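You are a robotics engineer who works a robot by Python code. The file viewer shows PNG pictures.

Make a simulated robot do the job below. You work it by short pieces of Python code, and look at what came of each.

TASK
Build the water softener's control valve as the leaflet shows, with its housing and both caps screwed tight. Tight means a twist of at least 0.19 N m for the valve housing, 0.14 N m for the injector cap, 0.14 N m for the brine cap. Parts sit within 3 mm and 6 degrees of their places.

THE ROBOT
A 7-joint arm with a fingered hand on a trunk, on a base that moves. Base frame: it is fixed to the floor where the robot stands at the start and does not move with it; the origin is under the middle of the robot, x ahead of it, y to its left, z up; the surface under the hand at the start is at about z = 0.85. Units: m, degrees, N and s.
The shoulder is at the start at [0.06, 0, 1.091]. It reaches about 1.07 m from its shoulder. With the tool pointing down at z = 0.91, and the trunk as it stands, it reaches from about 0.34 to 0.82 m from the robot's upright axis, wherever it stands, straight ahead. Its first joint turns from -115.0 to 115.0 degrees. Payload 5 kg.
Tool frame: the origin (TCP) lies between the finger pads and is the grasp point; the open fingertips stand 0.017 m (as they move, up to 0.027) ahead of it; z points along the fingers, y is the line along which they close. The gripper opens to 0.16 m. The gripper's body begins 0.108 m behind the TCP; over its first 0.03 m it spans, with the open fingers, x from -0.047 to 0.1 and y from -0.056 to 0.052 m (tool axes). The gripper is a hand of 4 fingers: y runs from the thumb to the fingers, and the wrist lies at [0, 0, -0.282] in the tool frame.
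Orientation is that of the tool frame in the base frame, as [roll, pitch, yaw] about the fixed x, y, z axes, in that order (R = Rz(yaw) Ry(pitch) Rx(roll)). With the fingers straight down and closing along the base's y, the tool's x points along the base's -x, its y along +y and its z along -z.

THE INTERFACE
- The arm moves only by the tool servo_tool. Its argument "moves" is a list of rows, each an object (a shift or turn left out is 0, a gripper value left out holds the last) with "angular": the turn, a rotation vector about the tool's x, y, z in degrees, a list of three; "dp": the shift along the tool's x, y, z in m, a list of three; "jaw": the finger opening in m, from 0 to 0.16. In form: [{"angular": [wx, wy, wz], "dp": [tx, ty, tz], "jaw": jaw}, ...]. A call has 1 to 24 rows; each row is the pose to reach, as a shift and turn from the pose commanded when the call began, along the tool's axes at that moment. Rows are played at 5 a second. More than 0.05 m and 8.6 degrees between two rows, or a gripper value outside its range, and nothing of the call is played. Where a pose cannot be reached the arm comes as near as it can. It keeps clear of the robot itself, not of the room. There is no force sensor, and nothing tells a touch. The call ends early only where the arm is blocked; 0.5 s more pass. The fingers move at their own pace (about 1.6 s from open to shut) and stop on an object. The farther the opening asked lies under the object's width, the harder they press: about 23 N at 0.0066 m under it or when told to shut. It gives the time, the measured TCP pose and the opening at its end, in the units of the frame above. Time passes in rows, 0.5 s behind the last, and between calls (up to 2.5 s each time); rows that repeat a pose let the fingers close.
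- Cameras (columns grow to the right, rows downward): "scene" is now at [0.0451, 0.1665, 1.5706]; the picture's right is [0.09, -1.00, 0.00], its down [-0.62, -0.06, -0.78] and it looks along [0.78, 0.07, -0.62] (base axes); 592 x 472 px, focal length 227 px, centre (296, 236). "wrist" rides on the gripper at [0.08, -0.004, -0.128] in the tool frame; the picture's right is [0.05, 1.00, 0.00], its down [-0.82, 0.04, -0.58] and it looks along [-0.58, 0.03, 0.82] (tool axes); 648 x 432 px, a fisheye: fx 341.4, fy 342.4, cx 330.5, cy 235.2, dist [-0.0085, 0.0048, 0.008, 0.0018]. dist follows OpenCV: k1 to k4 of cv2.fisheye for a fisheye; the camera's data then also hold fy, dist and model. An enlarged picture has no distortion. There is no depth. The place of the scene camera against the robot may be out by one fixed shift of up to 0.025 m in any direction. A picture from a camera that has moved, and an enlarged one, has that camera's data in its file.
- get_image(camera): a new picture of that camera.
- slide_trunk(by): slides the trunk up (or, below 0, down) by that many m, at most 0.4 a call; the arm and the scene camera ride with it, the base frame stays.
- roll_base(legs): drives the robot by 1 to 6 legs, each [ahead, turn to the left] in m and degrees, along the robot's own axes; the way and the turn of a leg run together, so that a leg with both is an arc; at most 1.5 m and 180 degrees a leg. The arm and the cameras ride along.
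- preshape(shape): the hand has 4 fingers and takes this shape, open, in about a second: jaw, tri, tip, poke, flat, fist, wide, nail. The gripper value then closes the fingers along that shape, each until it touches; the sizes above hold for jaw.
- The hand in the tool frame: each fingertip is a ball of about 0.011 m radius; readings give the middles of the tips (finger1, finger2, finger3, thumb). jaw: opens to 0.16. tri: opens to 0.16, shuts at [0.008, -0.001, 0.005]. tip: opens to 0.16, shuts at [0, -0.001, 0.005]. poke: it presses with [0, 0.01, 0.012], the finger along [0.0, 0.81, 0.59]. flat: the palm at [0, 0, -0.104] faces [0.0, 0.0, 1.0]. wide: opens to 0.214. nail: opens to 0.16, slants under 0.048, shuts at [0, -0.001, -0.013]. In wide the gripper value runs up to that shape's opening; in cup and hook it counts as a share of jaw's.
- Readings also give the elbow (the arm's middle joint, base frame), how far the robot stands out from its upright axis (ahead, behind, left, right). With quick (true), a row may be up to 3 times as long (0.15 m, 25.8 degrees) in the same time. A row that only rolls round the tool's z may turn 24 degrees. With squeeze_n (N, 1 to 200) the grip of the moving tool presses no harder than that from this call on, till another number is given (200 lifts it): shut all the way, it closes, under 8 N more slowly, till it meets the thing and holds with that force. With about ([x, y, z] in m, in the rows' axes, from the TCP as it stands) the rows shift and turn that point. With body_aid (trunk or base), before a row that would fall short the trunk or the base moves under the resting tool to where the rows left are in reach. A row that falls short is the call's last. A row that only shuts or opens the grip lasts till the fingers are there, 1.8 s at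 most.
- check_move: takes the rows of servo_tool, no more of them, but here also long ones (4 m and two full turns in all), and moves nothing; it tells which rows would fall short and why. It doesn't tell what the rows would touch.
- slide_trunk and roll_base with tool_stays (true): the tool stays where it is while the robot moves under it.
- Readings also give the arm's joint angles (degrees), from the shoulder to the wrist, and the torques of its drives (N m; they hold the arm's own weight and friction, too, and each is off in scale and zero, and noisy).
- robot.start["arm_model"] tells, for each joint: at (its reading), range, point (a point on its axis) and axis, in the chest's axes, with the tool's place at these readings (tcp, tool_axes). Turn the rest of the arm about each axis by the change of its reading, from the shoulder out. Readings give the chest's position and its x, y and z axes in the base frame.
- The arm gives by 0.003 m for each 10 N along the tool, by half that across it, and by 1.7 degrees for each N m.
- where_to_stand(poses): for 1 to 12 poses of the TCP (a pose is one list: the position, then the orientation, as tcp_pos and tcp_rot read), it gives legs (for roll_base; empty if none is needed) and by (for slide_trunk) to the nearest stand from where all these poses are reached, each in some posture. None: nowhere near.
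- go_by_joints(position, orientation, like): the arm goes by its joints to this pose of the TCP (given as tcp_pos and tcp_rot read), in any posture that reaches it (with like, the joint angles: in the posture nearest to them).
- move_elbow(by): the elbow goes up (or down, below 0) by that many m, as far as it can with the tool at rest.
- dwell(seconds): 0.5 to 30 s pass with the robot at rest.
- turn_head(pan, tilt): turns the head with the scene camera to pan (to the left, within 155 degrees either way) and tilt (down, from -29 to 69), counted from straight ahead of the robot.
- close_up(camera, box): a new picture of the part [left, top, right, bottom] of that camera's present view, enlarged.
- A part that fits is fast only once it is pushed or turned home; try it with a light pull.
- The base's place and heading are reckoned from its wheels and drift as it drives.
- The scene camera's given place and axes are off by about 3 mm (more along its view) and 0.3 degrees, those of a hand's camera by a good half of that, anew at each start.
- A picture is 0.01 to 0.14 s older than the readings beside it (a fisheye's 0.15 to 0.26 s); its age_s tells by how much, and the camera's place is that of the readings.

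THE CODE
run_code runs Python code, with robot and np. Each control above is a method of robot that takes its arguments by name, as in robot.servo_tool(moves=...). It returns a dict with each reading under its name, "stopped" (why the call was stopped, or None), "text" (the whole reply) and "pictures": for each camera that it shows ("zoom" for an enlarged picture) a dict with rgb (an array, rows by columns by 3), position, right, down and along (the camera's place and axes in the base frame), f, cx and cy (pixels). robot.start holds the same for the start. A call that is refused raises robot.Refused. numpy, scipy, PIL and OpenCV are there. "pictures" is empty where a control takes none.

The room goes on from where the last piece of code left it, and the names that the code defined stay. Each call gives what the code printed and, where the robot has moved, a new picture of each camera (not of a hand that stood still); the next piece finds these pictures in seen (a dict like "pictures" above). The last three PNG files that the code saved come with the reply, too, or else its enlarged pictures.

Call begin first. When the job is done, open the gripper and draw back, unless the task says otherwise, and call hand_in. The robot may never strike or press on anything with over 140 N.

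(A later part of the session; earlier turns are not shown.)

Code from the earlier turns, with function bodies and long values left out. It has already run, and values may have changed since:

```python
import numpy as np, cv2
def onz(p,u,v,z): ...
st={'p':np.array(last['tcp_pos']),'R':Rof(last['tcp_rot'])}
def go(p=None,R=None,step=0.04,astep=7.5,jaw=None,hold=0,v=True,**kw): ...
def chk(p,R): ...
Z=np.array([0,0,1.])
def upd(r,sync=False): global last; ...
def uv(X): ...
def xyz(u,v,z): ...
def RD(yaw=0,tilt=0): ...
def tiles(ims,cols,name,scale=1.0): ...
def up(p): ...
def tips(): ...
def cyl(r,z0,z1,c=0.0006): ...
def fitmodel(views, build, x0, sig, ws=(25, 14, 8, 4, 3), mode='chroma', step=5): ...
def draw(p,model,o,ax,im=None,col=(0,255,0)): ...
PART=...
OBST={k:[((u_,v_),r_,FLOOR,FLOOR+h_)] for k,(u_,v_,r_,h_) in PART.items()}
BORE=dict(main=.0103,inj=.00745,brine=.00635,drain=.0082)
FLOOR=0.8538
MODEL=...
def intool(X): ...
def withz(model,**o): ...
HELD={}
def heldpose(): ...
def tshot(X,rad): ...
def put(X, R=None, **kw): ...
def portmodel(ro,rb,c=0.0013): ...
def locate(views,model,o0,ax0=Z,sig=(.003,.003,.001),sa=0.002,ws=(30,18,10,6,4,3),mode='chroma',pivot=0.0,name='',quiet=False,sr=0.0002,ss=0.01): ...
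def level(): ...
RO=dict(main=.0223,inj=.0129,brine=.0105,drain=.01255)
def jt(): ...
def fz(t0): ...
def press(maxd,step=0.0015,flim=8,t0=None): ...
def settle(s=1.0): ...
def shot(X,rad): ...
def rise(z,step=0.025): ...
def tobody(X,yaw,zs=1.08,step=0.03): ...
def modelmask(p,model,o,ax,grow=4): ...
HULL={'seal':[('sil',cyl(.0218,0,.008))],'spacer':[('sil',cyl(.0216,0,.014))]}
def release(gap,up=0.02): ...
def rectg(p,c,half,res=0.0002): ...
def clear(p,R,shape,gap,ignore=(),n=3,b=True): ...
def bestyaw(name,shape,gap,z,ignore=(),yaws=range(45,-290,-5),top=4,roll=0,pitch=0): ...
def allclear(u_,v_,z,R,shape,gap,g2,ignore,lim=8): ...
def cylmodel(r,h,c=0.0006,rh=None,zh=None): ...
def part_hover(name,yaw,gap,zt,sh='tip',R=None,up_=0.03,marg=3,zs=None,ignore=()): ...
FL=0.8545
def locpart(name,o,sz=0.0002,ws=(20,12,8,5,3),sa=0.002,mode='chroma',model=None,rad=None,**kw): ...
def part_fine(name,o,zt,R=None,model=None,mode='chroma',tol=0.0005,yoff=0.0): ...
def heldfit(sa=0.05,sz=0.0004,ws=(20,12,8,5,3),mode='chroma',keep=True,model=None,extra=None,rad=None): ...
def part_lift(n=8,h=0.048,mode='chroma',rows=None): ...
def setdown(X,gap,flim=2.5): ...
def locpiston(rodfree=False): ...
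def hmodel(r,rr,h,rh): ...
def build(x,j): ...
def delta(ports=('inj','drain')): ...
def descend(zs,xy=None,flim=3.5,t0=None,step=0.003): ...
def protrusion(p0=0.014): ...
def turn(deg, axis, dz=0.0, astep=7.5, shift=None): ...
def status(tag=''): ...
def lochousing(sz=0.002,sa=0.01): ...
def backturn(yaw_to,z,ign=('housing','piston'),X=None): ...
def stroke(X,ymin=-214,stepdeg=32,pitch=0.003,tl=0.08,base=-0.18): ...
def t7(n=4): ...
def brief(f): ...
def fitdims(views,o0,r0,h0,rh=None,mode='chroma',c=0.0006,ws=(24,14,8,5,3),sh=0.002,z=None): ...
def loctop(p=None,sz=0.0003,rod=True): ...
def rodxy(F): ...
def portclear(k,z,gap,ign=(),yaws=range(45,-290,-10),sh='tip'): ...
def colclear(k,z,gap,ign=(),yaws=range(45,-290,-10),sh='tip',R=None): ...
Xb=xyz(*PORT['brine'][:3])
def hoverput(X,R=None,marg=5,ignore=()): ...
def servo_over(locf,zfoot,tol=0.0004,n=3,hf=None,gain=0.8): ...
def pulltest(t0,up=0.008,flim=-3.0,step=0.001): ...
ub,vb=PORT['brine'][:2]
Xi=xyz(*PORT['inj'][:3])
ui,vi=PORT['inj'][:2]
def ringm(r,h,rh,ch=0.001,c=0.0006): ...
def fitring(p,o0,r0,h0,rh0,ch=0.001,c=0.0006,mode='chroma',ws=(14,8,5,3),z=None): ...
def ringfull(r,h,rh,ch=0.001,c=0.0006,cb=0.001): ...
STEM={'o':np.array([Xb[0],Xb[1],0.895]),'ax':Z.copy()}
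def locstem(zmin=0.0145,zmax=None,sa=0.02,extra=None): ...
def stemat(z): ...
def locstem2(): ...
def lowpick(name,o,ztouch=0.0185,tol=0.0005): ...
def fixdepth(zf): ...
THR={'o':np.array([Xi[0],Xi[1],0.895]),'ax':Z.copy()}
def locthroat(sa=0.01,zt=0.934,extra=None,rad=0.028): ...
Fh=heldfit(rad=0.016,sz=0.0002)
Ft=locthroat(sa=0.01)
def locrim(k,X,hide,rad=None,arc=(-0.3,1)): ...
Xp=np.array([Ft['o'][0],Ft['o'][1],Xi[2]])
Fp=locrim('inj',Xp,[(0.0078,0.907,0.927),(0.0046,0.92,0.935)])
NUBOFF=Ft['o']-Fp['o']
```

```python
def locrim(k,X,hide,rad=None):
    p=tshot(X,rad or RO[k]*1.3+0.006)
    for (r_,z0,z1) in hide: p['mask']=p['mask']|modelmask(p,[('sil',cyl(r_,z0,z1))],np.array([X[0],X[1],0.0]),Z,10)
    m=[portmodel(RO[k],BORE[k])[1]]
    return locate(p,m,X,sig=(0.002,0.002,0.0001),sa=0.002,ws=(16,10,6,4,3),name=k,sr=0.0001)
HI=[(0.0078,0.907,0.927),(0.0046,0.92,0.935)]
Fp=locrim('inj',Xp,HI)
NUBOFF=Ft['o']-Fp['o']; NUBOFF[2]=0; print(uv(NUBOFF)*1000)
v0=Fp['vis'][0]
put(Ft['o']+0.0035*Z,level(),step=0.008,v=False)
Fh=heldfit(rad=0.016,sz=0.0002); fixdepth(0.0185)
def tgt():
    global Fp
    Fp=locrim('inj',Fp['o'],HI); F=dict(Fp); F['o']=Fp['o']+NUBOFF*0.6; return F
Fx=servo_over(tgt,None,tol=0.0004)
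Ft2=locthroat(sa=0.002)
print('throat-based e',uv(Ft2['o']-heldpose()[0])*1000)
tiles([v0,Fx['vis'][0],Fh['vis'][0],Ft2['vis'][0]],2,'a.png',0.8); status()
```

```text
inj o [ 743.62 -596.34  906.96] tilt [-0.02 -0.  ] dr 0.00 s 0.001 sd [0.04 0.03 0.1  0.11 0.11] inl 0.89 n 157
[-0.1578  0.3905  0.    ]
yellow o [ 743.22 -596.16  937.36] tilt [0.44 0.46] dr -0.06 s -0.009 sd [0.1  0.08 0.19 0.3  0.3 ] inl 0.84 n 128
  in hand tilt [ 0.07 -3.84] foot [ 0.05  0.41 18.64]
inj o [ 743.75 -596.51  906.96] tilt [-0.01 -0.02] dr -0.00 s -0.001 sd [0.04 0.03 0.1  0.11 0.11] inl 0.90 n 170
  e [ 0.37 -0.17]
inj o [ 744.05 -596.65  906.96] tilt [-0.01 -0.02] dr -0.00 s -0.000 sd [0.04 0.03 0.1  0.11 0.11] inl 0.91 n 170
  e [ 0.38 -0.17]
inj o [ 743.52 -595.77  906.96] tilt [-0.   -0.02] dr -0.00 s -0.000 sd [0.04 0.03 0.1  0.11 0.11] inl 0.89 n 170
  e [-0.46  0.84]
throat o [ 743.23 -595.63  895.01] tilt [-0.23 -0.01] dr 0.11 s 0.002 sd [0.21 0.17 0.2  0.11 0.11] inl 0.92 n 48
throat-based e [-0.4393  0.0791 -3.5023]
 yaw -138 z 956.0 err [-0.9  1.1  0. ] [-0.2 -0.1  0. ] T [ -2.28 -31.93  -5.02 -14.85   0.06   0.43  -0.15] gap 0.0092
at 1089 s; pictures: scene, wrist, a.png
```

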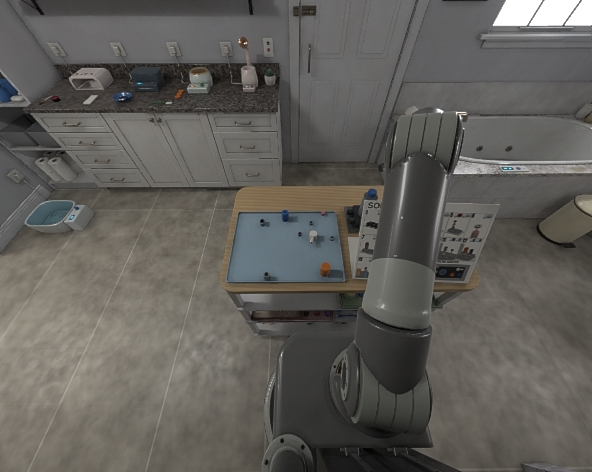

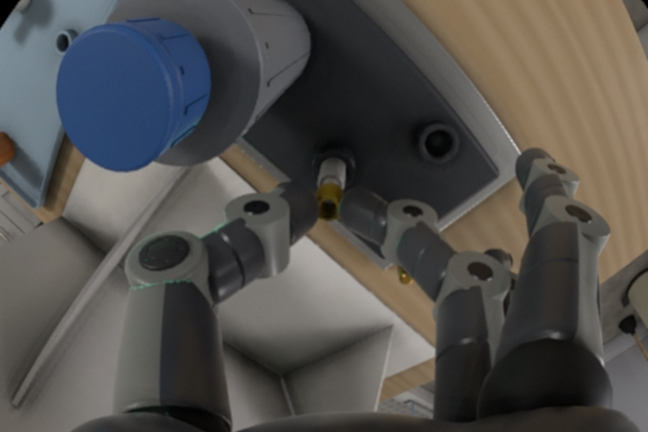

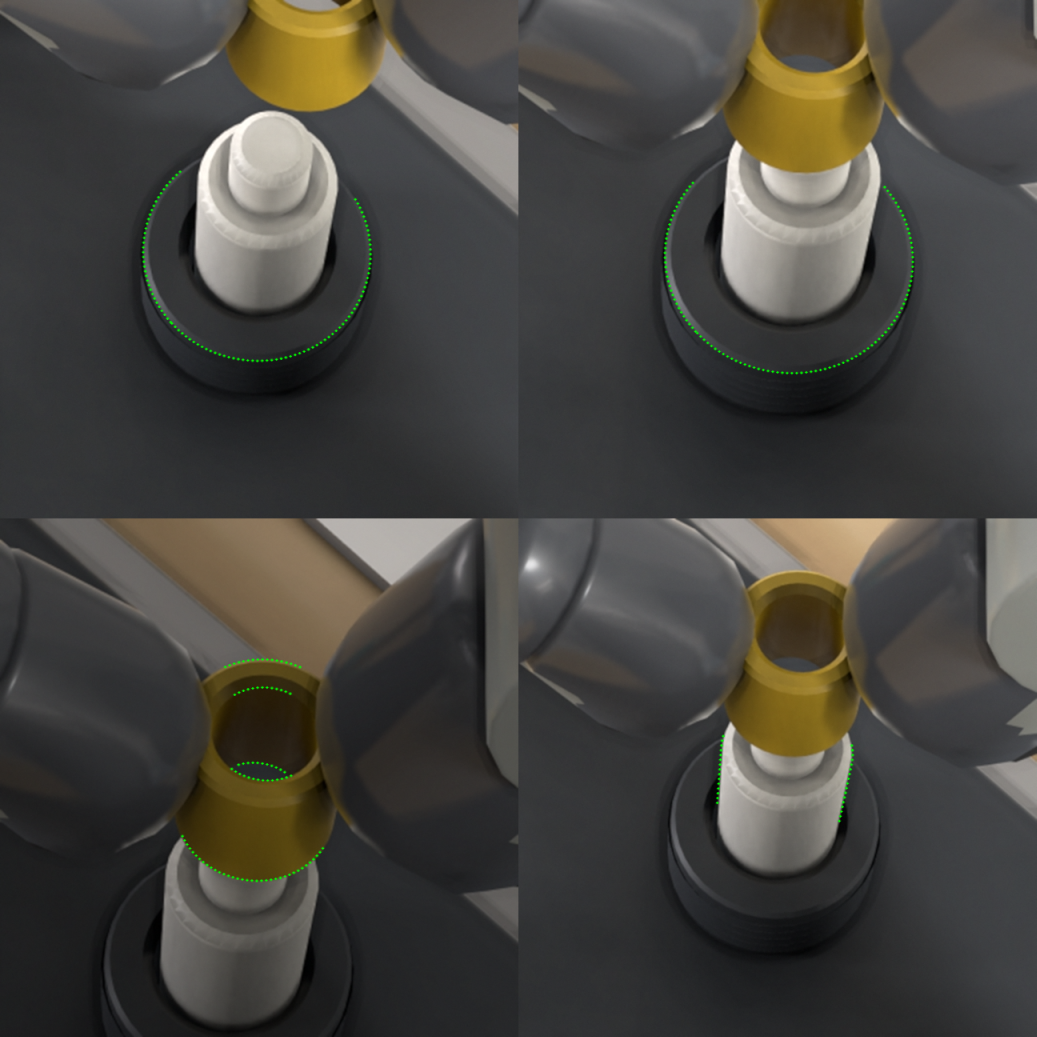

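```python
settle(); t0=jt()
d=press(0.015,step=0.0015,flim=3.5,t0=t0)
print(heldpose()[0]); status()
Fh=heldfit(rad=0.02,sz=0.002,keep=False)
tiles(Fh['vis'],1,'a.png')
```

```text
down 1.5  zerr -0.8  F -0.1 gap 0.0092
down 3.0  zerr -0.9  F -0.4 gap 0.0102
down 4.5  zerr 0.0  F 0.4 gap 0.0102
down 6.0  zerr -1.0  F -0.0 gap 0.0102
down 7.5  zerr -0.2  F -0.0 gap 0.0102
down 9.0  zerr -0.6  F 0.0 gap 0.0102
down 10.5  zerr -0.3  F 1.9 gap 0.0101
down 12.0  zerr 1.3  F 4.0 gap 0.0104
[ 0.9519 -0.0399  0.9255]
 yaw -138 z 944.0 err [-1.5  0.8  1.3] [-0.1 -0.1  0. ] T [ -1.46 -29.54  -4.46 -13.3    0.14   0.43  -0.2 ] gap 0.0104
yellow o [ 743.02 -596.19  924.33] tilt [-1.69 -0.82] dr -0.09 s -0.002 sd [0.25 0.2  0.52 0.26 0.26] inl 0.86 n 153
  in hand tilt [-2.37 -4.31] foot [-0.54  0.51 19.67]
at 1094 s; pictures: scene, wrist, a.png
```

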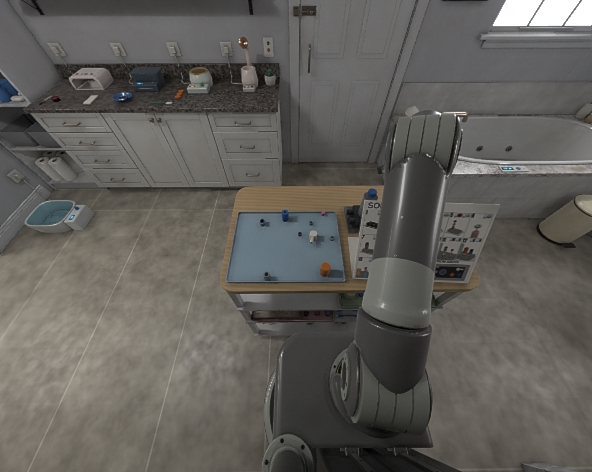

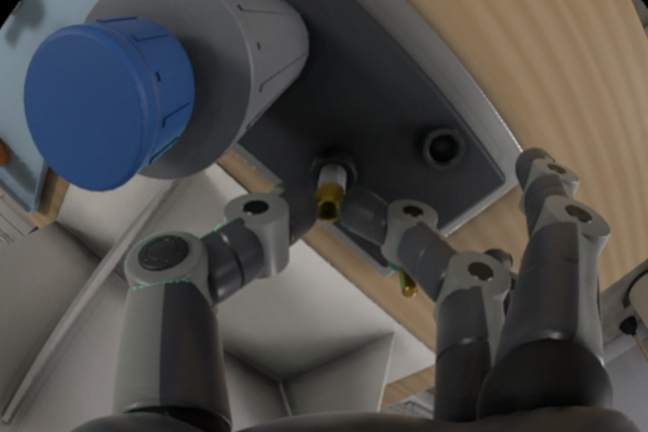

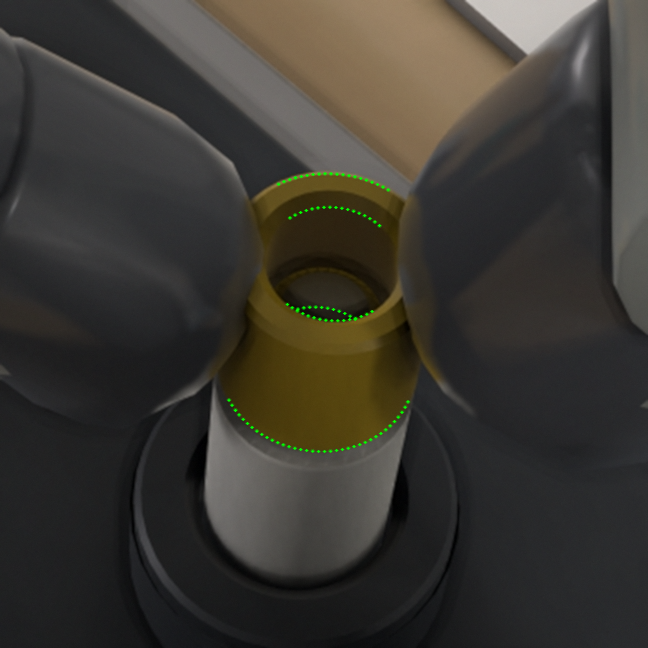

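```python
d=press(0.002,step=0.001,flim=5.5,t0=t0)
f=fz(t0); go(st['p']+(f*0.0004)*Z,v=False); print(fz(t0))
release(0.028,0.026)
OBST['yellow']=[((ui,vi),0.0073,0.926,0.941)]
Fp=locrim('inj',Fp['o'],[(0.0078,0.907,0.942)])
o=np.array([Fp['o'][0],Fp['o'][1],0.9262])
p=shot(o,0.026)
Fy=locate(p,[('sil',cyl(0.007,0,0.0146),{'zmin':0.002}),('circ',[(0.00436,0.0136)],{'mode':'gray'})],o,sig=(0.0003,0.0003,0.002),sa=0.03,pivot=0.004,name='yellow')
tiles(Fy['vis'],1,'a.png')
```

```text
down 1.0  zerr 1.9  F 6.5 gap 0.0097
2.7293416907910384
inj o [ 743.66 -596.45  906.96] tilt [-0.01 -0.01] dr -0.01 s -0.002 sd [0.04 0.03 0.1  0.11 0.11] inl 0.89 n 159
yellow o [ 743.76 -596.37  927.01] tilt [-0.53 -0.49] dr 0.05 s 0.011 sd [0.21 0.17 0.54 0.4  0.35] inl 1.00 n 189
at 1099 s; pictures: scene, wrist, a.png
```

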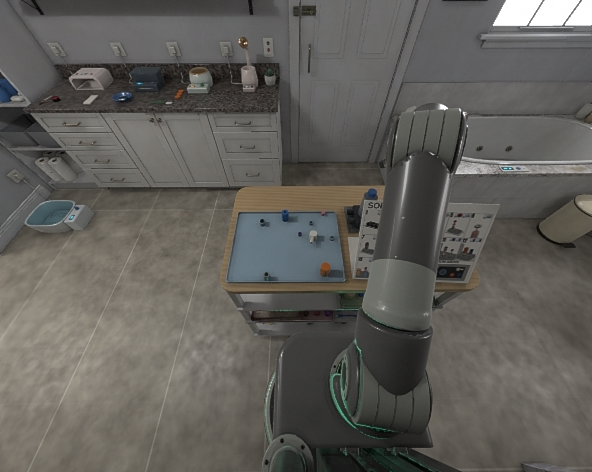

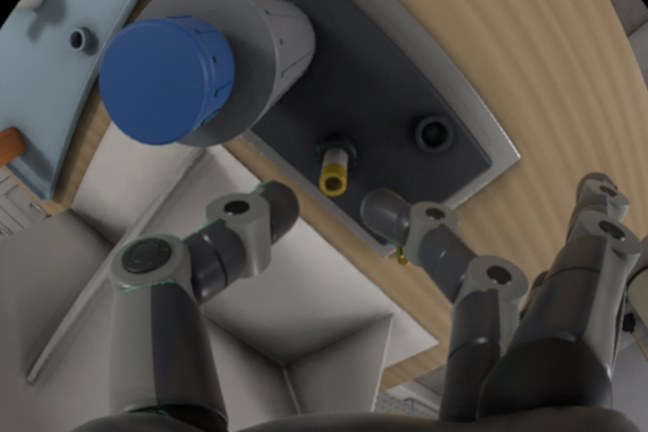

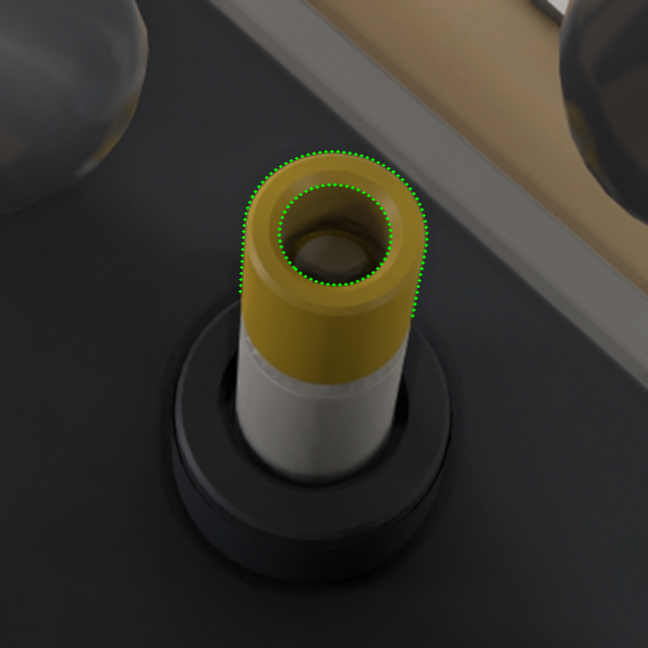

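```python
rise(1.10)
print(bestyaw('purple','tip',0.03,FLOOR+0.0185,top=8))
print(bestyaw('screen','tip',0.036,FLOOR+0.03,top=8))
```

```text
[(29.2, -275, 'elbow', 'f2'), (20.5, 45, 'cups', 'th'), (13.2, -135, 'cups', 'f1b'), (11.4, -100, 'rimF', 'f1'), (8.7, -250, 'barb', 'f1b'), (5.6, -160, 'elbow', 'f2'), (4.6, 20, 'elbow', 'th'), (-1.4, -225, 'elbow', 'f2')]
[(9.0, 0, 'rimN', 'th'), (9.0, -180, 'rimN', 'th'), (4.5, 25, 'rimN', 'f2'), (4.5, -205, 'rimN', 'f2'), (4.3, -230, 'rimN', 'f2'), (4.3, -255, 'rimN', 'f2'), (4.3, -280, 'rimN', 'f2'), (4.1, -90, 'rimN', 'th')]
at 1100 s; pictures: scene, wrist
```

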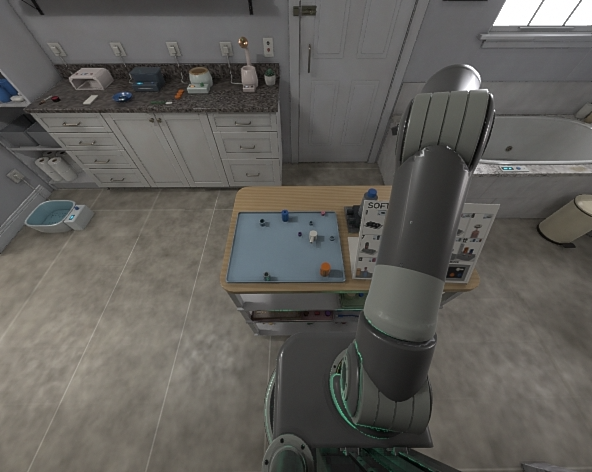

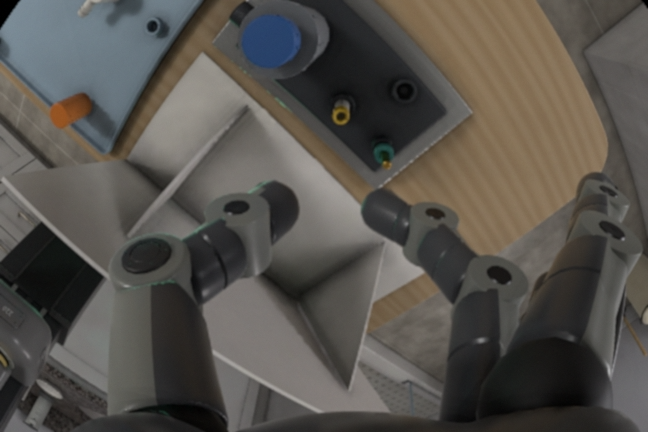

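```python
part_hover('purple',-135,0.030,0.0195,up_=0.022,zs=1.10)
pu,pv=PART['purple'][:2]
p=shot(xyz(pu,pv,FL+0.007),0.02)
F=fitring(p,xyz(pu,pv,FL),0.008,0.014,0.0044,ws=(36,24,14,8,5,3))
tiles(F['vis'],1,'a.png'); status()
```

```text
q [-25.8, 41.2, -16.2, 101.9, 5.1, 45.6, 33.5] elbow [ 0.4025 -0.2498  1.4579]
uv [ 680.66 -240.91  854.5 ] r h rh [ 8.1  14.39  4.4 ] sd [0.01 0.03 0.02 0.08 0.01] inl 0.95 n 292
 yaw -135 z 895.3 err [ 0.2  2.8 -0.7] [ 0.1 -0.  -0.1] T [ -2.07 -27.48  -4.   -12.21   0.13   0.27  -0.23] gap 0.0293
at 1107 s; pictures: scene, wrist, a.png
```

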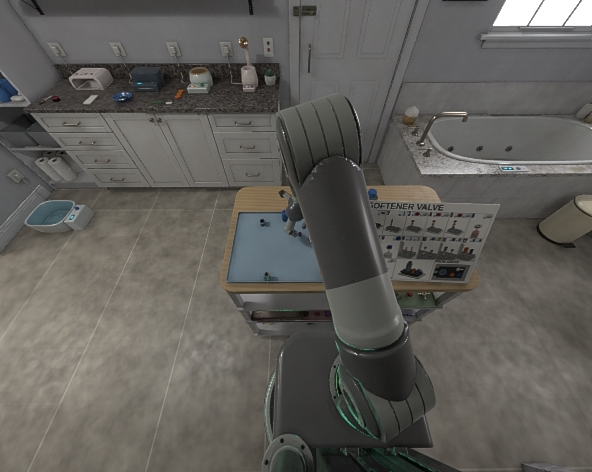

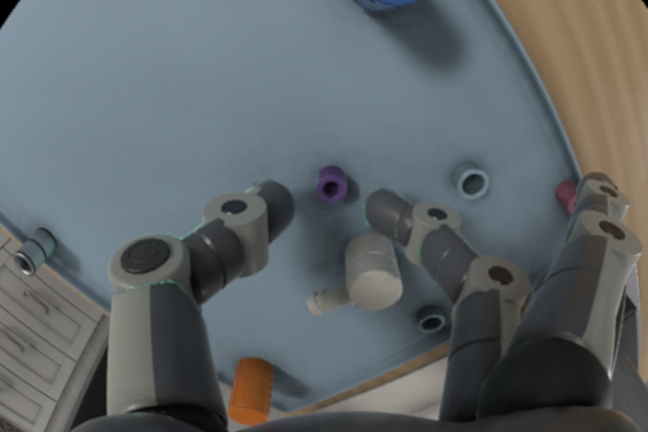

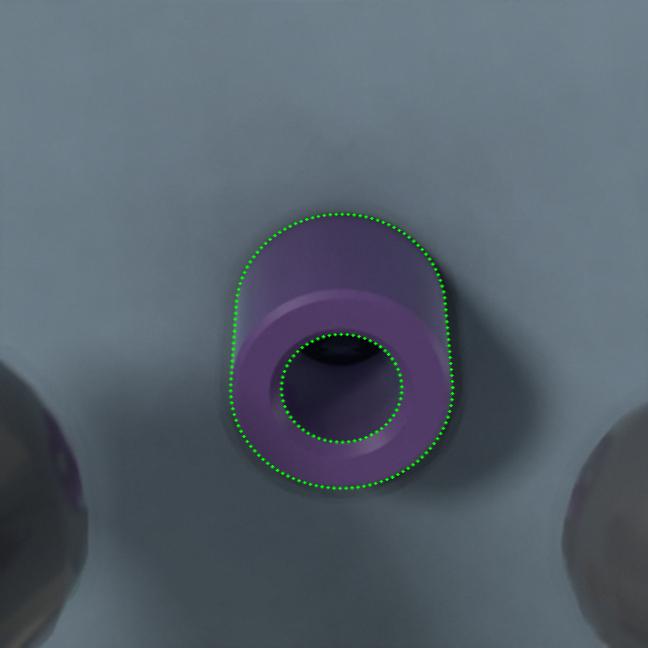

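```python
MODEL['purple']=F['model']; HULL['purple']=[('sil',cyl(0.0086,-0.0003,0.0148))]
PART['purple']=(pu,pv,0.0081,0.0144)
F,e=lowpick('purple',F['o'])
MODEL['purple']=[('sil',cyl(0.0081,0,0.0144)),('circ',[(0.0044,0.0134)],{'mode':'gray'}),('circ',[(0.0044,0.001)],{'mode':'gray','arc':(-1,-0.85)})]
if abs(e[0])<0.0008:
    F=part_lift(6,0.048); status()
    upd(robot.dwell(seconds=2)); Fh=heldfit(sa=0.05,sz=0.0002,rad=0.016); tips(); tiles(Fh['vis'],1,'b.png')
```

```text
purple o [ 680.29 -240.33  854.47] tilt [-0.06 -0.  ] dr -0.00 s -0.000 sd [0.08 0.08 0.19 0.09 0.09] inl 0.92 n 317
[ 0.1457 -0.6742 -0.    ]
gap 0.0293 [[29.7, 125.2, -15.3], [-0.1, 26.1, 6.7], [-30.1, 125.0, -14.8], [0.6, -28.1, 4.6]]
down 1.0  zerr -1.2  F 0.2 gap 0.0293
down 2.0  zerr 0.9  F 3.1 gap 0.0297
purple o [ 680.84 -240.74  854.45] tilt [-0.08  0.01] dr -0.00 s 0.001 sd [0.08 0.08 0.19 0.09 0.09] inl 0.90 n 315
ready [ 0.24  0.01 19.32] F 0.6
gap 0.0106 [[30.2, 102.6, 1.1], [-0.2, 14.6, 7.1], [-29.6, 102.2, 0.6], [0.5, -18.9, 3.8]]
purple o [ 680.89 -240.28  899.82] tilt [-1.51  1.91] dr -0.09 s -0.009 sd [0.13 0.14 0.33 0.21 0.22] inl 0.96 n 178
  in hand tilt [ 0.28 -2.42] foot [ 0.6  -0.28 19.95]
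 yaw -135 z 919.8 err [-1.2  2.2 -0.3] [ 0.1 -0.  -0.1] T [ -1.69 -26.98  -3.69 -12.72   0.1    0.31  -0.21] gap 0.0106
purple o [ 680.85 -240.37  899.7 ] tilt [-1.55  1.89] dr -0.09 s -0.007 sd [0.08 0.09 0.19 0.21 0.21] inl 0.98 n 183
  in hand tilt [ 0.24 -2.43] foot [ 0.52 -0.25 20.07]
gap 0.0106 [[29.6, 94.7, 4.7], [-0.2, 14.6, 7.1], [-30.4, 99.3, 3.5], [0.5, -18.9, 3.8]]
at 1117 s; pictures: scene, wrist, a.png, b.png
```

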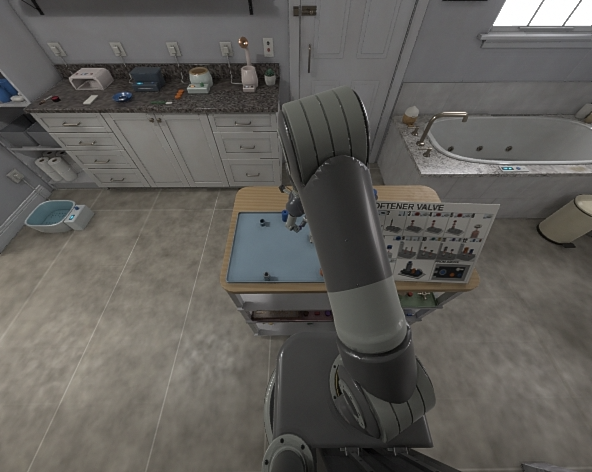

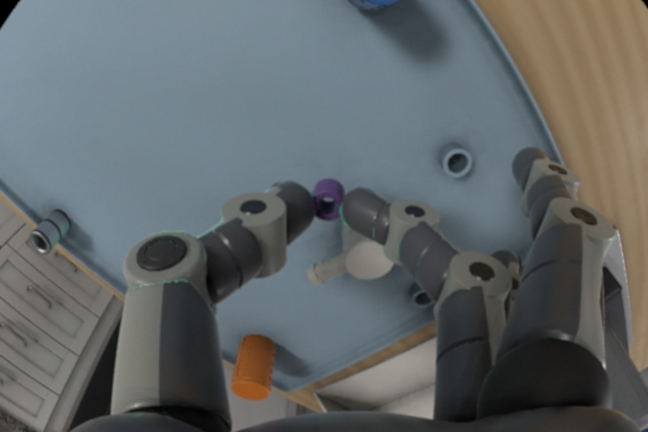

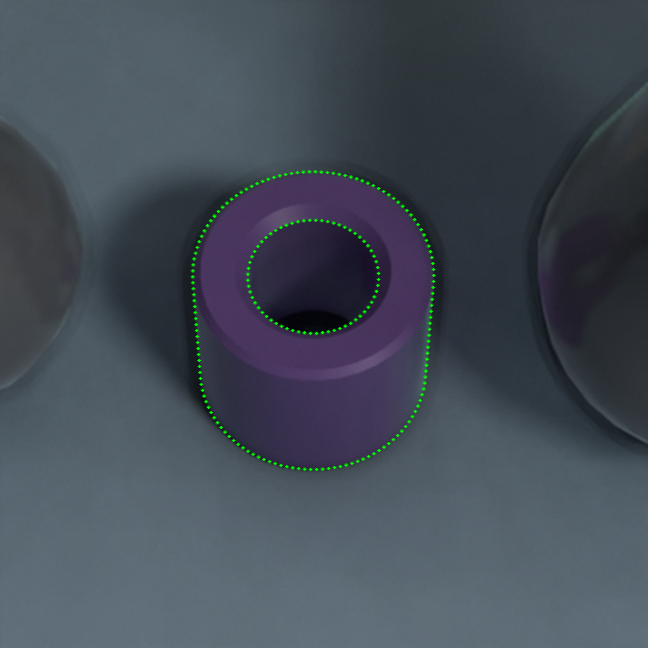

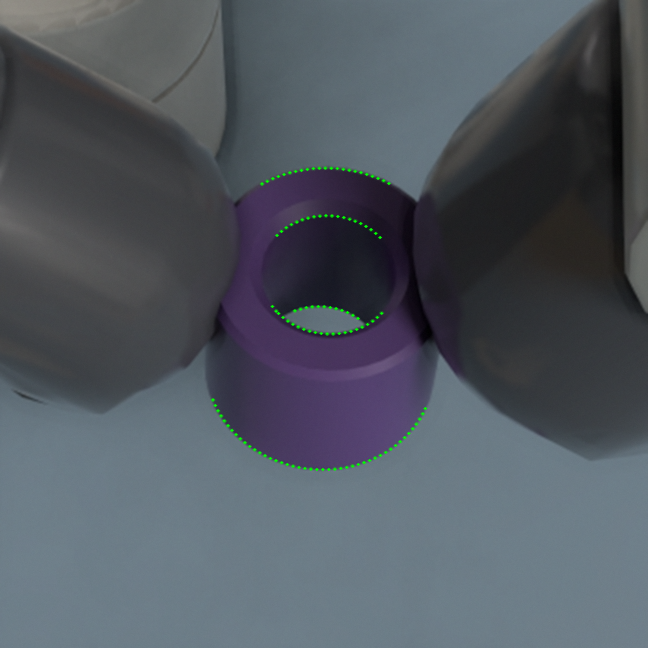

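```python
fixdepth(0.0198)
print(colclear('brine',0.9265+0.02,0.0106,('stem','port_brine','teal'),yaws=range(-100,-150,-10)))
tobody(Xb,-120,zs=1.10)
hoverput(np.array([Xb[0],Xb[1],0.98]))
Fh=heldfit(rad=0.016,sz=0.0002); fixdepth(0.0198)
def locstem3(sa=0.003,zt=0.9525):
    p=tshot(STEM['o']+0.040*Z,0.03)
    m=[('sil',cyl(0.00378,0.0317,0.0573,0.0008),{'zmin':0.036}),('sil',cyl(0.00935,0.0232,0.03165))]
    F=locate(p,m,STEM['o'],STEM['ax'],sig=(0.002,0.002,0.0002),sa=sa,pivot=0.04,name='stem',ws=(24,14,8,5,3))
    STEM.update(o=F['o'],ax=F['ax'])
    F=dict(F); F['o']=stemat(zt)
    return F
Fs=locstem3(sa=0.02)
v0=Fs['vis'][0]
put(stemat(0.9565),level(),step=0.008,v=False)
Fh=heldfit(rad=0.016,sz=0.0002); fixdepth(0.0198)
Fs=servo_over(locstem3,None,tol=0.0005)
tiles([v0,Fs['vis'][0],Fh['vis'][0]],3,'a.png',0.7); status()
```

```text
{-100: (33.5, 'body', 'th'), -110: (33.5, 'body', 'th'), -120: (32.0, 'yellow', 'th'), -130: (27.8, 'yellow', 'th'), -140: (23.4, 'yellow', 'th')}
purple o [ 743.04 -652.88  979.86] tilt [-0.26  0.77] dr -0.06 s -0.008 sd [0.07 0.1  0.19 0.19 0.19] inl 0.97 n 188
  in hand tilt [ 0.78 -3.05] foot [ 0.77 -0.17 19.94]
stem o [ 744.23 -654.02  895.03] tilt [ 0.39 -0.07] dr 0.16 s -0.008 sd [0.05 0.08 0.2  0.12 0.14] inl 0.93 n 179
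purple o [ 744.62 -654.01  956.42] tilt [-0.05 -0.51] dr -0.06 s -0.006 sd [0.07 0.09 0.19 0.22 0.2 ] inl 0.85 n 186
  in hand tilt [ 0.32 -2.84] foot [ 0.91 -0.23 19.88]
stem o [ 744.17 -653.83  895.03] tilt [ 0.3  -0.01] dr 0.09 s 0.002 sd [0.06 0.08 0.2  0.17 0.17] inl 0.96 n 123
  e [-0.18  0.13]
 yaw -120 z 976.2 err [-0.5  2.1  0.4] [ 0.1 -0.3  0.2] T [ -2.21 -32.56  -4.43 -15.59   0.14   0.44  -0.17] gap 0.0105
at 1128 s; pictures: scene, wrist, a.png
```

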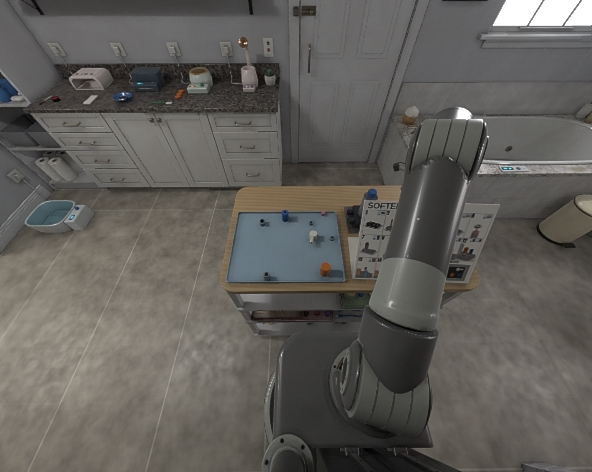

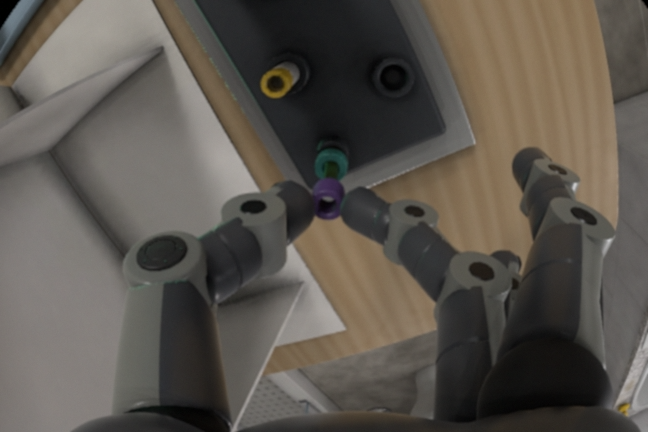

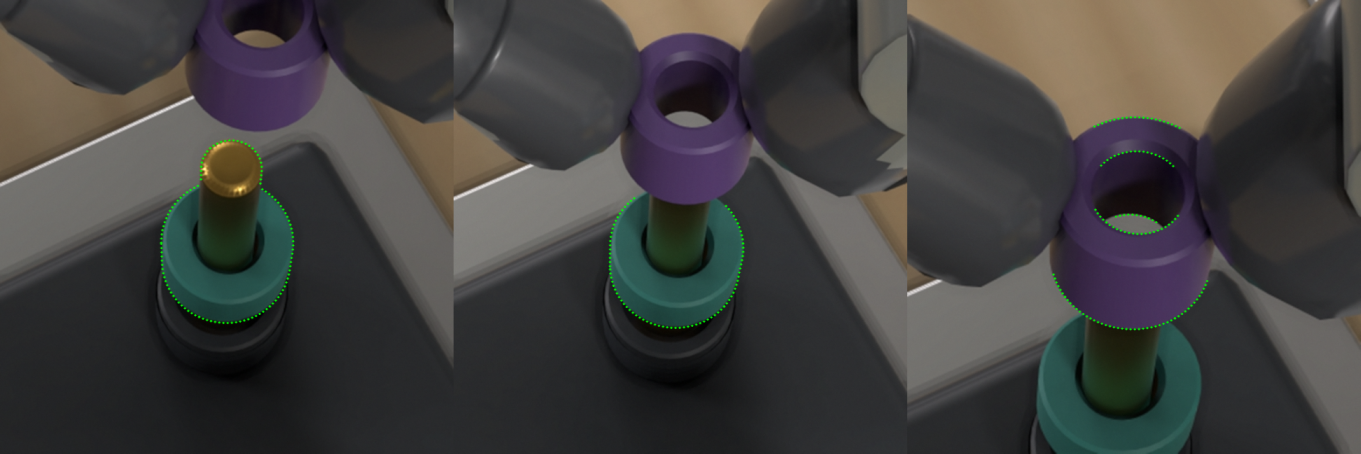

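```python
settle(); t0=jt()
d=press(0.010,step=0.002,flim=2.5,t0=t0)
if fz(t0)<2.5: d=press(0.016,step=0.004,flim=2.5,t0=t0)
if fz(t0)<2.5: d=press(0.008,step=0.001,flim=5,t0=t0)
print(heldpose()[0])
p=shot(heldpose()[0]+0.005*Z,0.026); status()
```

```text
down 2.0  zerr -0.9  F -0.0 gap 0.0105
down 4.0  zerr -1.0  F -0.2 gap 0.0105
down 6.0  zerr -1.5  F -0.4 gap 0.0105
down 8.0  zerr 0.9  F 0.0 gap 0.0105
down 10.0  zerr -1.0  F -0.0 gap 0.0105
down 4.0  zerr -0.3  F -1.2 gap 0.0105
down 8.0  zerr -1.0  F -0.7 gap 0.0105
down 12.0  zerr -2.2  F -1.4 gap 0.0105
down 16.0  zerr -0.7  F -1.0 gap 0.0105
down 1.0  zerr -0.9  F 0.1 gap 0.0105
down 2.0  zerr -1.7  F -0.7 gap 0.0105
down 3.0  zerr -0.5  F -1.2 gap 0.0105
down 4.0  zerr -0.2  F -0.3 gap 0.0105
down 5.0  zerr 0.4  F 1.0 gap 0.0105
down 6.0  zerr 0.7  F 3.2 gap 0.0106
down 7.0  zerr 1.6  F 4.4 gap 0.0106
down 8.0  zerr 2.2  F 4.8 gap 0.0107
[ 0.9873 -0.0862  0.9225]
 yaw -120 z 942.2 err [-1.3  0.7  2.2] [-0.  -0.5  0. ] T [ -1.9  -29.37  -3.67 -12.67   0.19   0.25  -0.19] gap 0.0107
at 1137 s; pictures: scene, wrist, 1704_zoom.png
```

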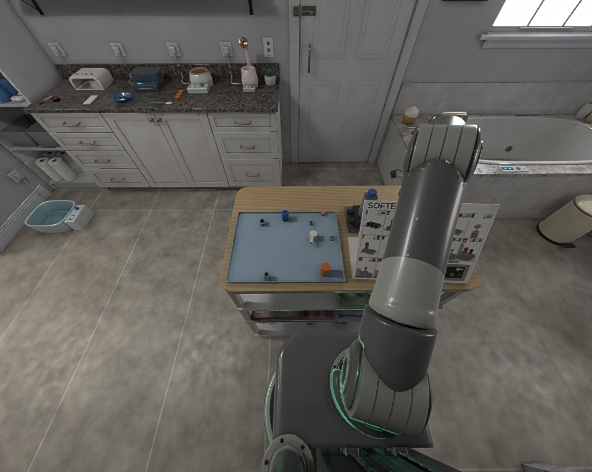

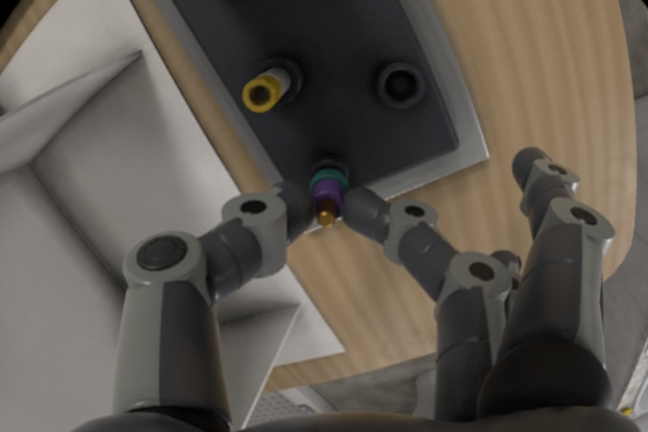

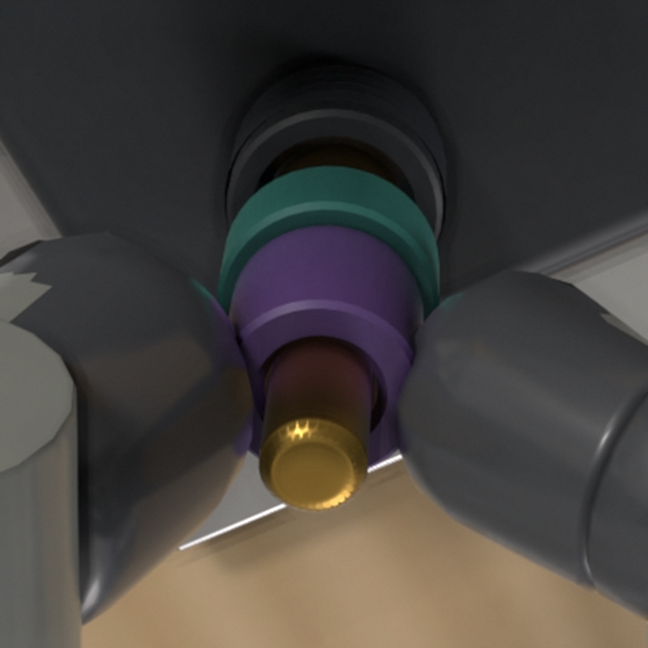

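```python
go(st['p']+0.003*Z,v=False); print(fz(t0))
release(0.030,0.03)
OBST['purple']=[((ub,vb),0.0083,0.926,0.941)]
pa=shot(STEM['o']+0.034*Z,0.034)
rise(1.10)
print(bestyaw('screen','tip',0.036,FLOOR+0.032,top=8))
su,sv=PART['screen'][:2]
print(chk(xyz(su,sv,FLOOR+0.03),RD(-180)))
part_hover('screen',-180,0.036,0.031,up_=0.03,zs=1.10)
p=shot(xyz(su,sv,FL+0.016),0.028)
tiles([up(pa),up(p)],2,'a.png'); status()
```

```text
1.7515187027500332
[(10.5, 0, 'rimN', 'th'), (10.5, -180, 'rimN', 'th'), (6.5, 25, 'rimN', 'f2'), (6.5, -205, 'rimN', 'f2'), (6.3, -230, 'rimN', 'f2'), (6.3, -255, 'rimN', 'f2'), (6.3, -280, 'rimN', 'f2'), (6.0, -80, 'rimN', 'th')]
every row is in reach
fingertips at the last pose, as now bent (base frame): [[0.553, 0.113, 0.897], [0.471, 0.174, 0.876], [0.505, 0.077, 0.898], [0.439, 0.218, 0.879]]
q [-51.9, 26.6, -17.1, 126.2, 7.1, 33.7, 104.1] elbow [ 0.2814 -0.2086  1.5195]
 yaw -180 z 914.8 err [ 0.3  3.  -0.4] [ 0.1  0.1 -0. ] T [ -1.9  -20.49  -2.29  -9.57   0.03   0.42  -0.25] gap 0.0338
at 1151 s; pictures: scene, wrist, a.png
```

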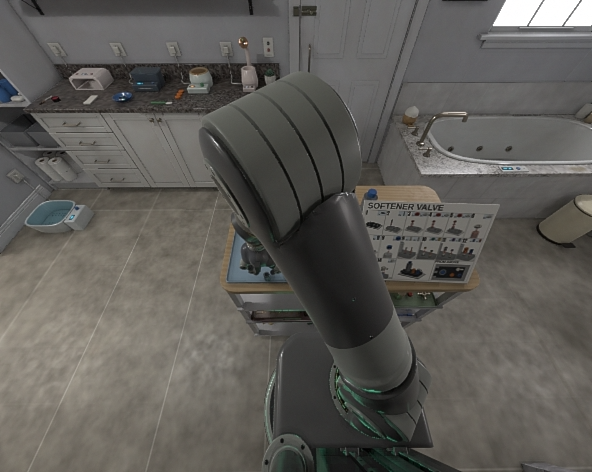

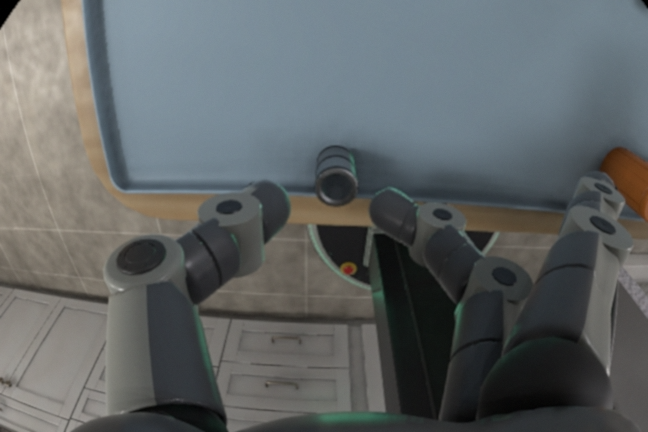

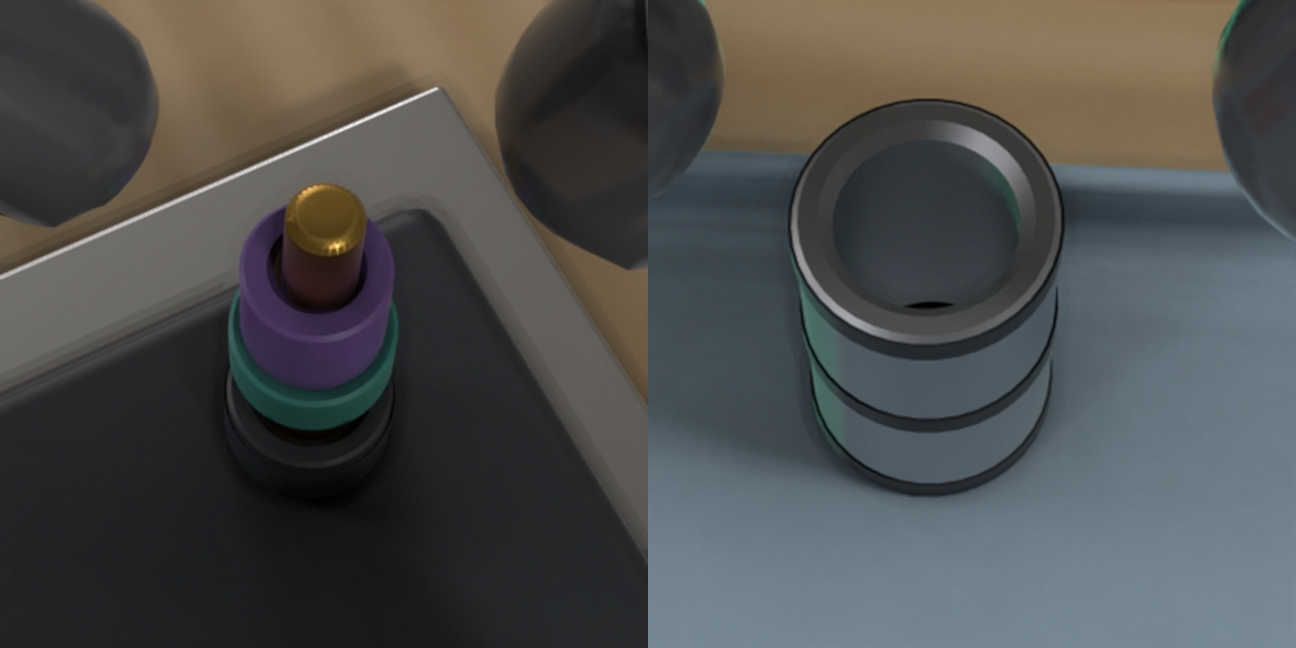

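```python
o0=onz(p,648-279,648-222,FL+0.032); o0[2]=FL; print(uv(o0))
F=fitring(p,o0,0.0108,0.032,0.0075,ws=(14,8,5,3),c=0.0004)
tiles(F['vis'],1,'a.png')
```

```text
[ 0.482  -0.1182  0.8545]
uv [ 481.37 -118.27  854.5 ] r h rh [11.32 31.89  7.81] sd [0.03 0.02 0.02 0.09 0.02] inl 0.88 n 376
at 1151 s; pictures: a.png
```

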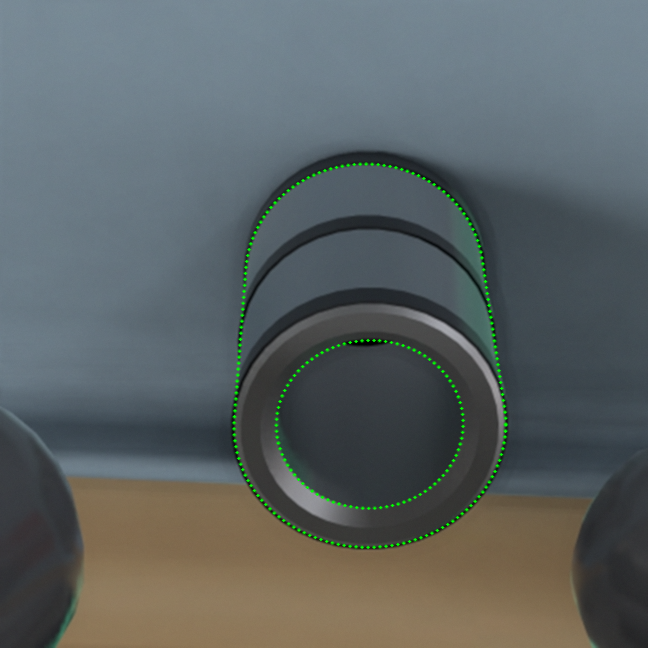

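```python
def screenm(r,h,rh,zb=0.0005):
    return [('circ',[(r,zb)],{'mode':'gray','pol':1,'arc':(0.25,1)}),('circ',[(r,h-0.0007)],{'mode':'gray','pol':1,'arc':(-1,0.0)}),('circ',[(rh,h-0.001)],{'mode':'gray','pol':1})]
def build(x,j): return screenm(x[2],x[3],x[4]),np.array([x[0],x[1],FL]),Z
o1=F['o']+0.0012*(-st['R'][:,0])*-1
F2=fitmodel([p],build,[o1[0],o1[1],0.0114,0.0345,0.0077],[0.003,0.003,0.001,0.003,0.001],ws=(14,8,5,3),mode='gray',step=4)
m,o,ax=build(F2['x'],0); print(uv(o)*1000,F2['x'][2:]*1000,F2['inl'],F2['n'])
tiles([draw(p,m,o,ax)],1,'a.png')
```

```text
[ 482.3901 -118.1832  854.5   ] [11.4823 33.8638  7.7187] 0.906896551724138 290
at 1151 s; pictures: a.png
```

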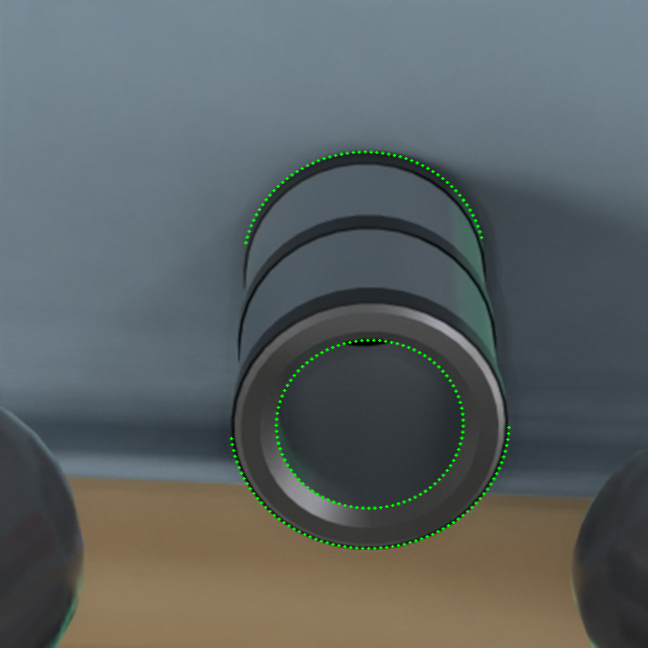

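```python
MODEL['screen']=m; HULL['screen']=[('sil',cyl(0.012,-0.0003,0.0343))]
PART['screen']=(su,sv,0.0114,0.0339)
F=part_fine('screen',o,0.031,mode='gray')
status()
e=intool(F['o']); print(e*1000)
if abs(e[0])<0.0008:
    F=part_lift(8,0.048,mode='gray'); status()
```

```text
screen o [ 482.23 -117.91  854.5 ] tilt [0.08 0.16] dr 0.03 s 0.006 sd [0.11 0.02 0.19 0.08 0.07] inl 0.87 n 301
[-0.162  -0.2735 -0.    ]
gap 0.0338 [[29.4, 123.3, -14.7], [-0.2, 29.0, 6.9], [-30.0, 124.8, -14.6], [0.4, -29.8, 3.8]]
 yaw -180 z 885.5 err [ 1.1  1.2 -0.4] [ 0.1  0.1 -0. ] T [ -1.81 -21.27  -2.56  -8.48   0.1    0.43  -0.2 ] gap 0.0338
[-0.162  -0.2735 30.9967]
gap 0.0188 [[29.2, 95.7, 5.0], [0.0, 18.4, 6.3], [-29.8, 95.0, 5.3], [-0.1, -22.4, 3.5]]
screen o [ 481.5  -117.09  901.16] tilt [ 1.52 -0.48] dr -0.16 s 0.007 sd [0.22 0.02 0.35 0.11 0.11] inl 0.79 n 257
  in hand tilt [1.52 0.48] foot [-0.89 -1.1  30.34]
 yaw -180 z 931.5 err [-0.4  2.5 -1. ] [ 0.1  0.1 -0. ] T [ -2.2  -19.6   -2.73 -10.28   0.08   0.38  -0.17] gap 0.0188
at 1157 s; pictures: scene, wrist, a.png, b.png
```

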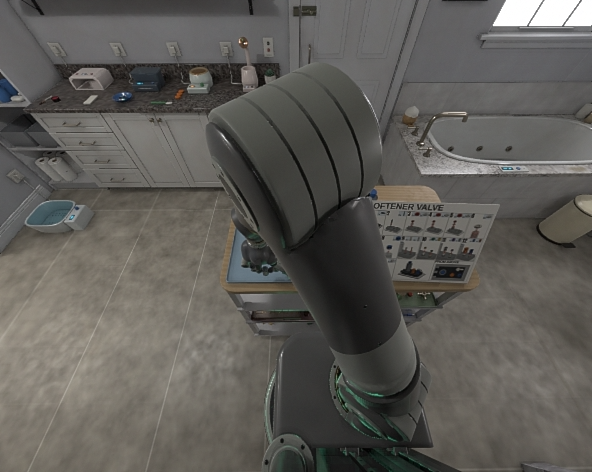

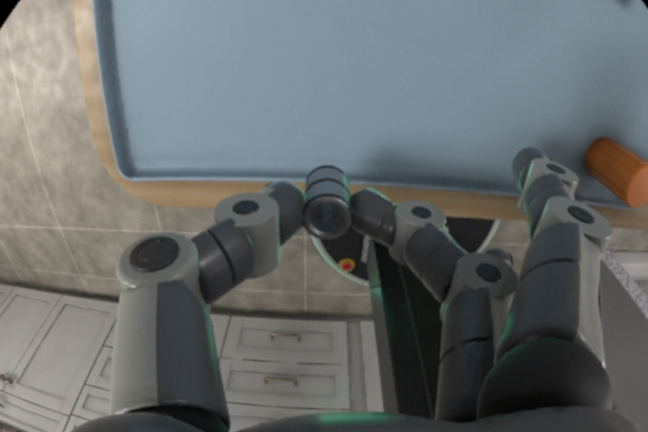

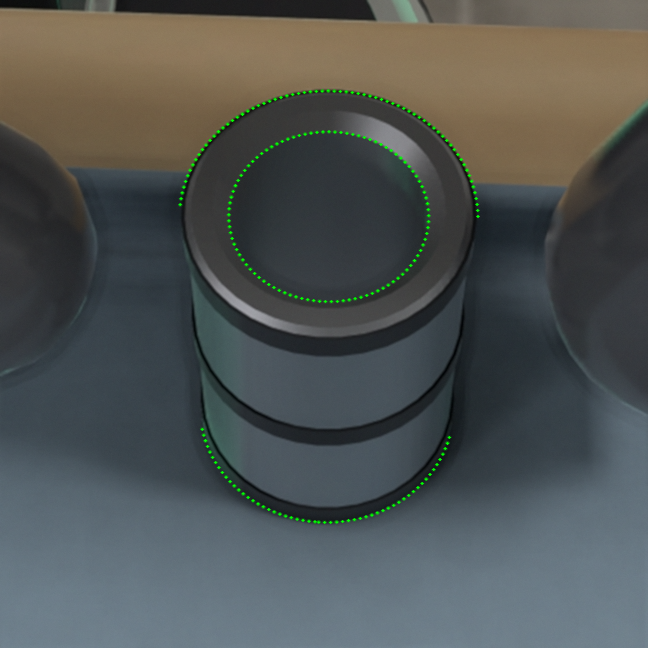

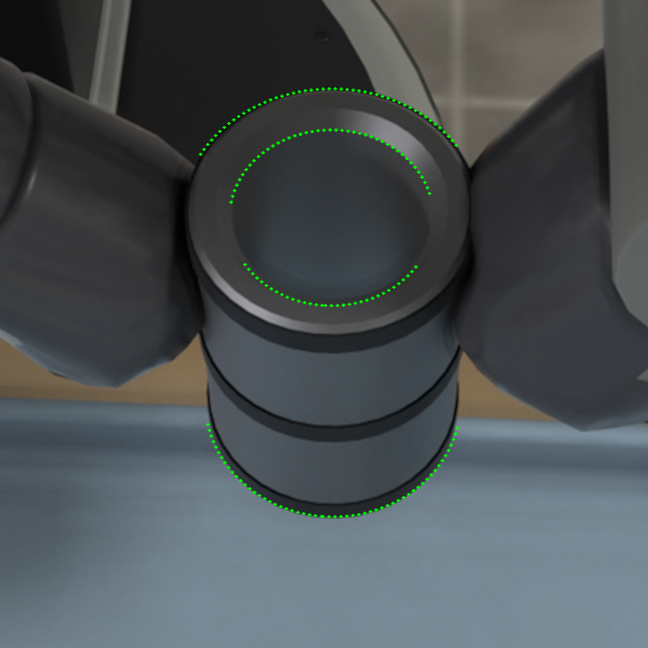

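```python
def screenm2(zs,r=0.01148,rt=0.0111):
    A=(0.35,1)
    return [('circ',[(r,0.0005)],{'mode':'gray','pol':1,'arc':A}),('circ',[(r,0.0332)],{'mode':'gray','pol':1,'arc':(-1,0.0)}),
            ('circ',[(rt,zs[0])],{'mode':'gray','pol':-1,'arc':A}),('circ',[(r,zs[1])],{'mode':'gray','pol':1,'arc':A}),
            ('circ',[(rt,zs[2])],{'mode':'gray','pol':-1,'arc':A}),('circ',[(r,zs[3])],{'mode':'gray','pol':1,'arc':A})]
def build(x,j): return screenm2(x),o,Z
F3=fitmodel([p],build,[0.0035,0.016,0.019,0.031],[0.002]*4,ws=(10,6,4,3),mode='gray',step=4)
print(F3['x']*1000,F3['inl'],F3['n'])
MODEL['screen']=screenm2(F3['x'])
v0=draw(p,MODEL['screen'],o,Z)
fixdepth(0.031)
Fh=heldfit(mode='gray',sz=0.0002,ws=(8,5,3))
tiles([v0,Fh['vis'][0]],2,'a.png')
```

```text
[ 2.5944 15.9382 17.9176 31.2094] 0.9682875264270613 473
screen o [ 481.57 -117.09  900.61] tilt [ 0.13 -0.48] dr -0.09 s 0.002 sd [0.12 0.02 0.19 0.06 0.08] inl 0.98 n 427
  in hand tilt [0.13 0.48] foot [-0.82 -1.09 30.89]
at 1157 s; pictures: a.png
```

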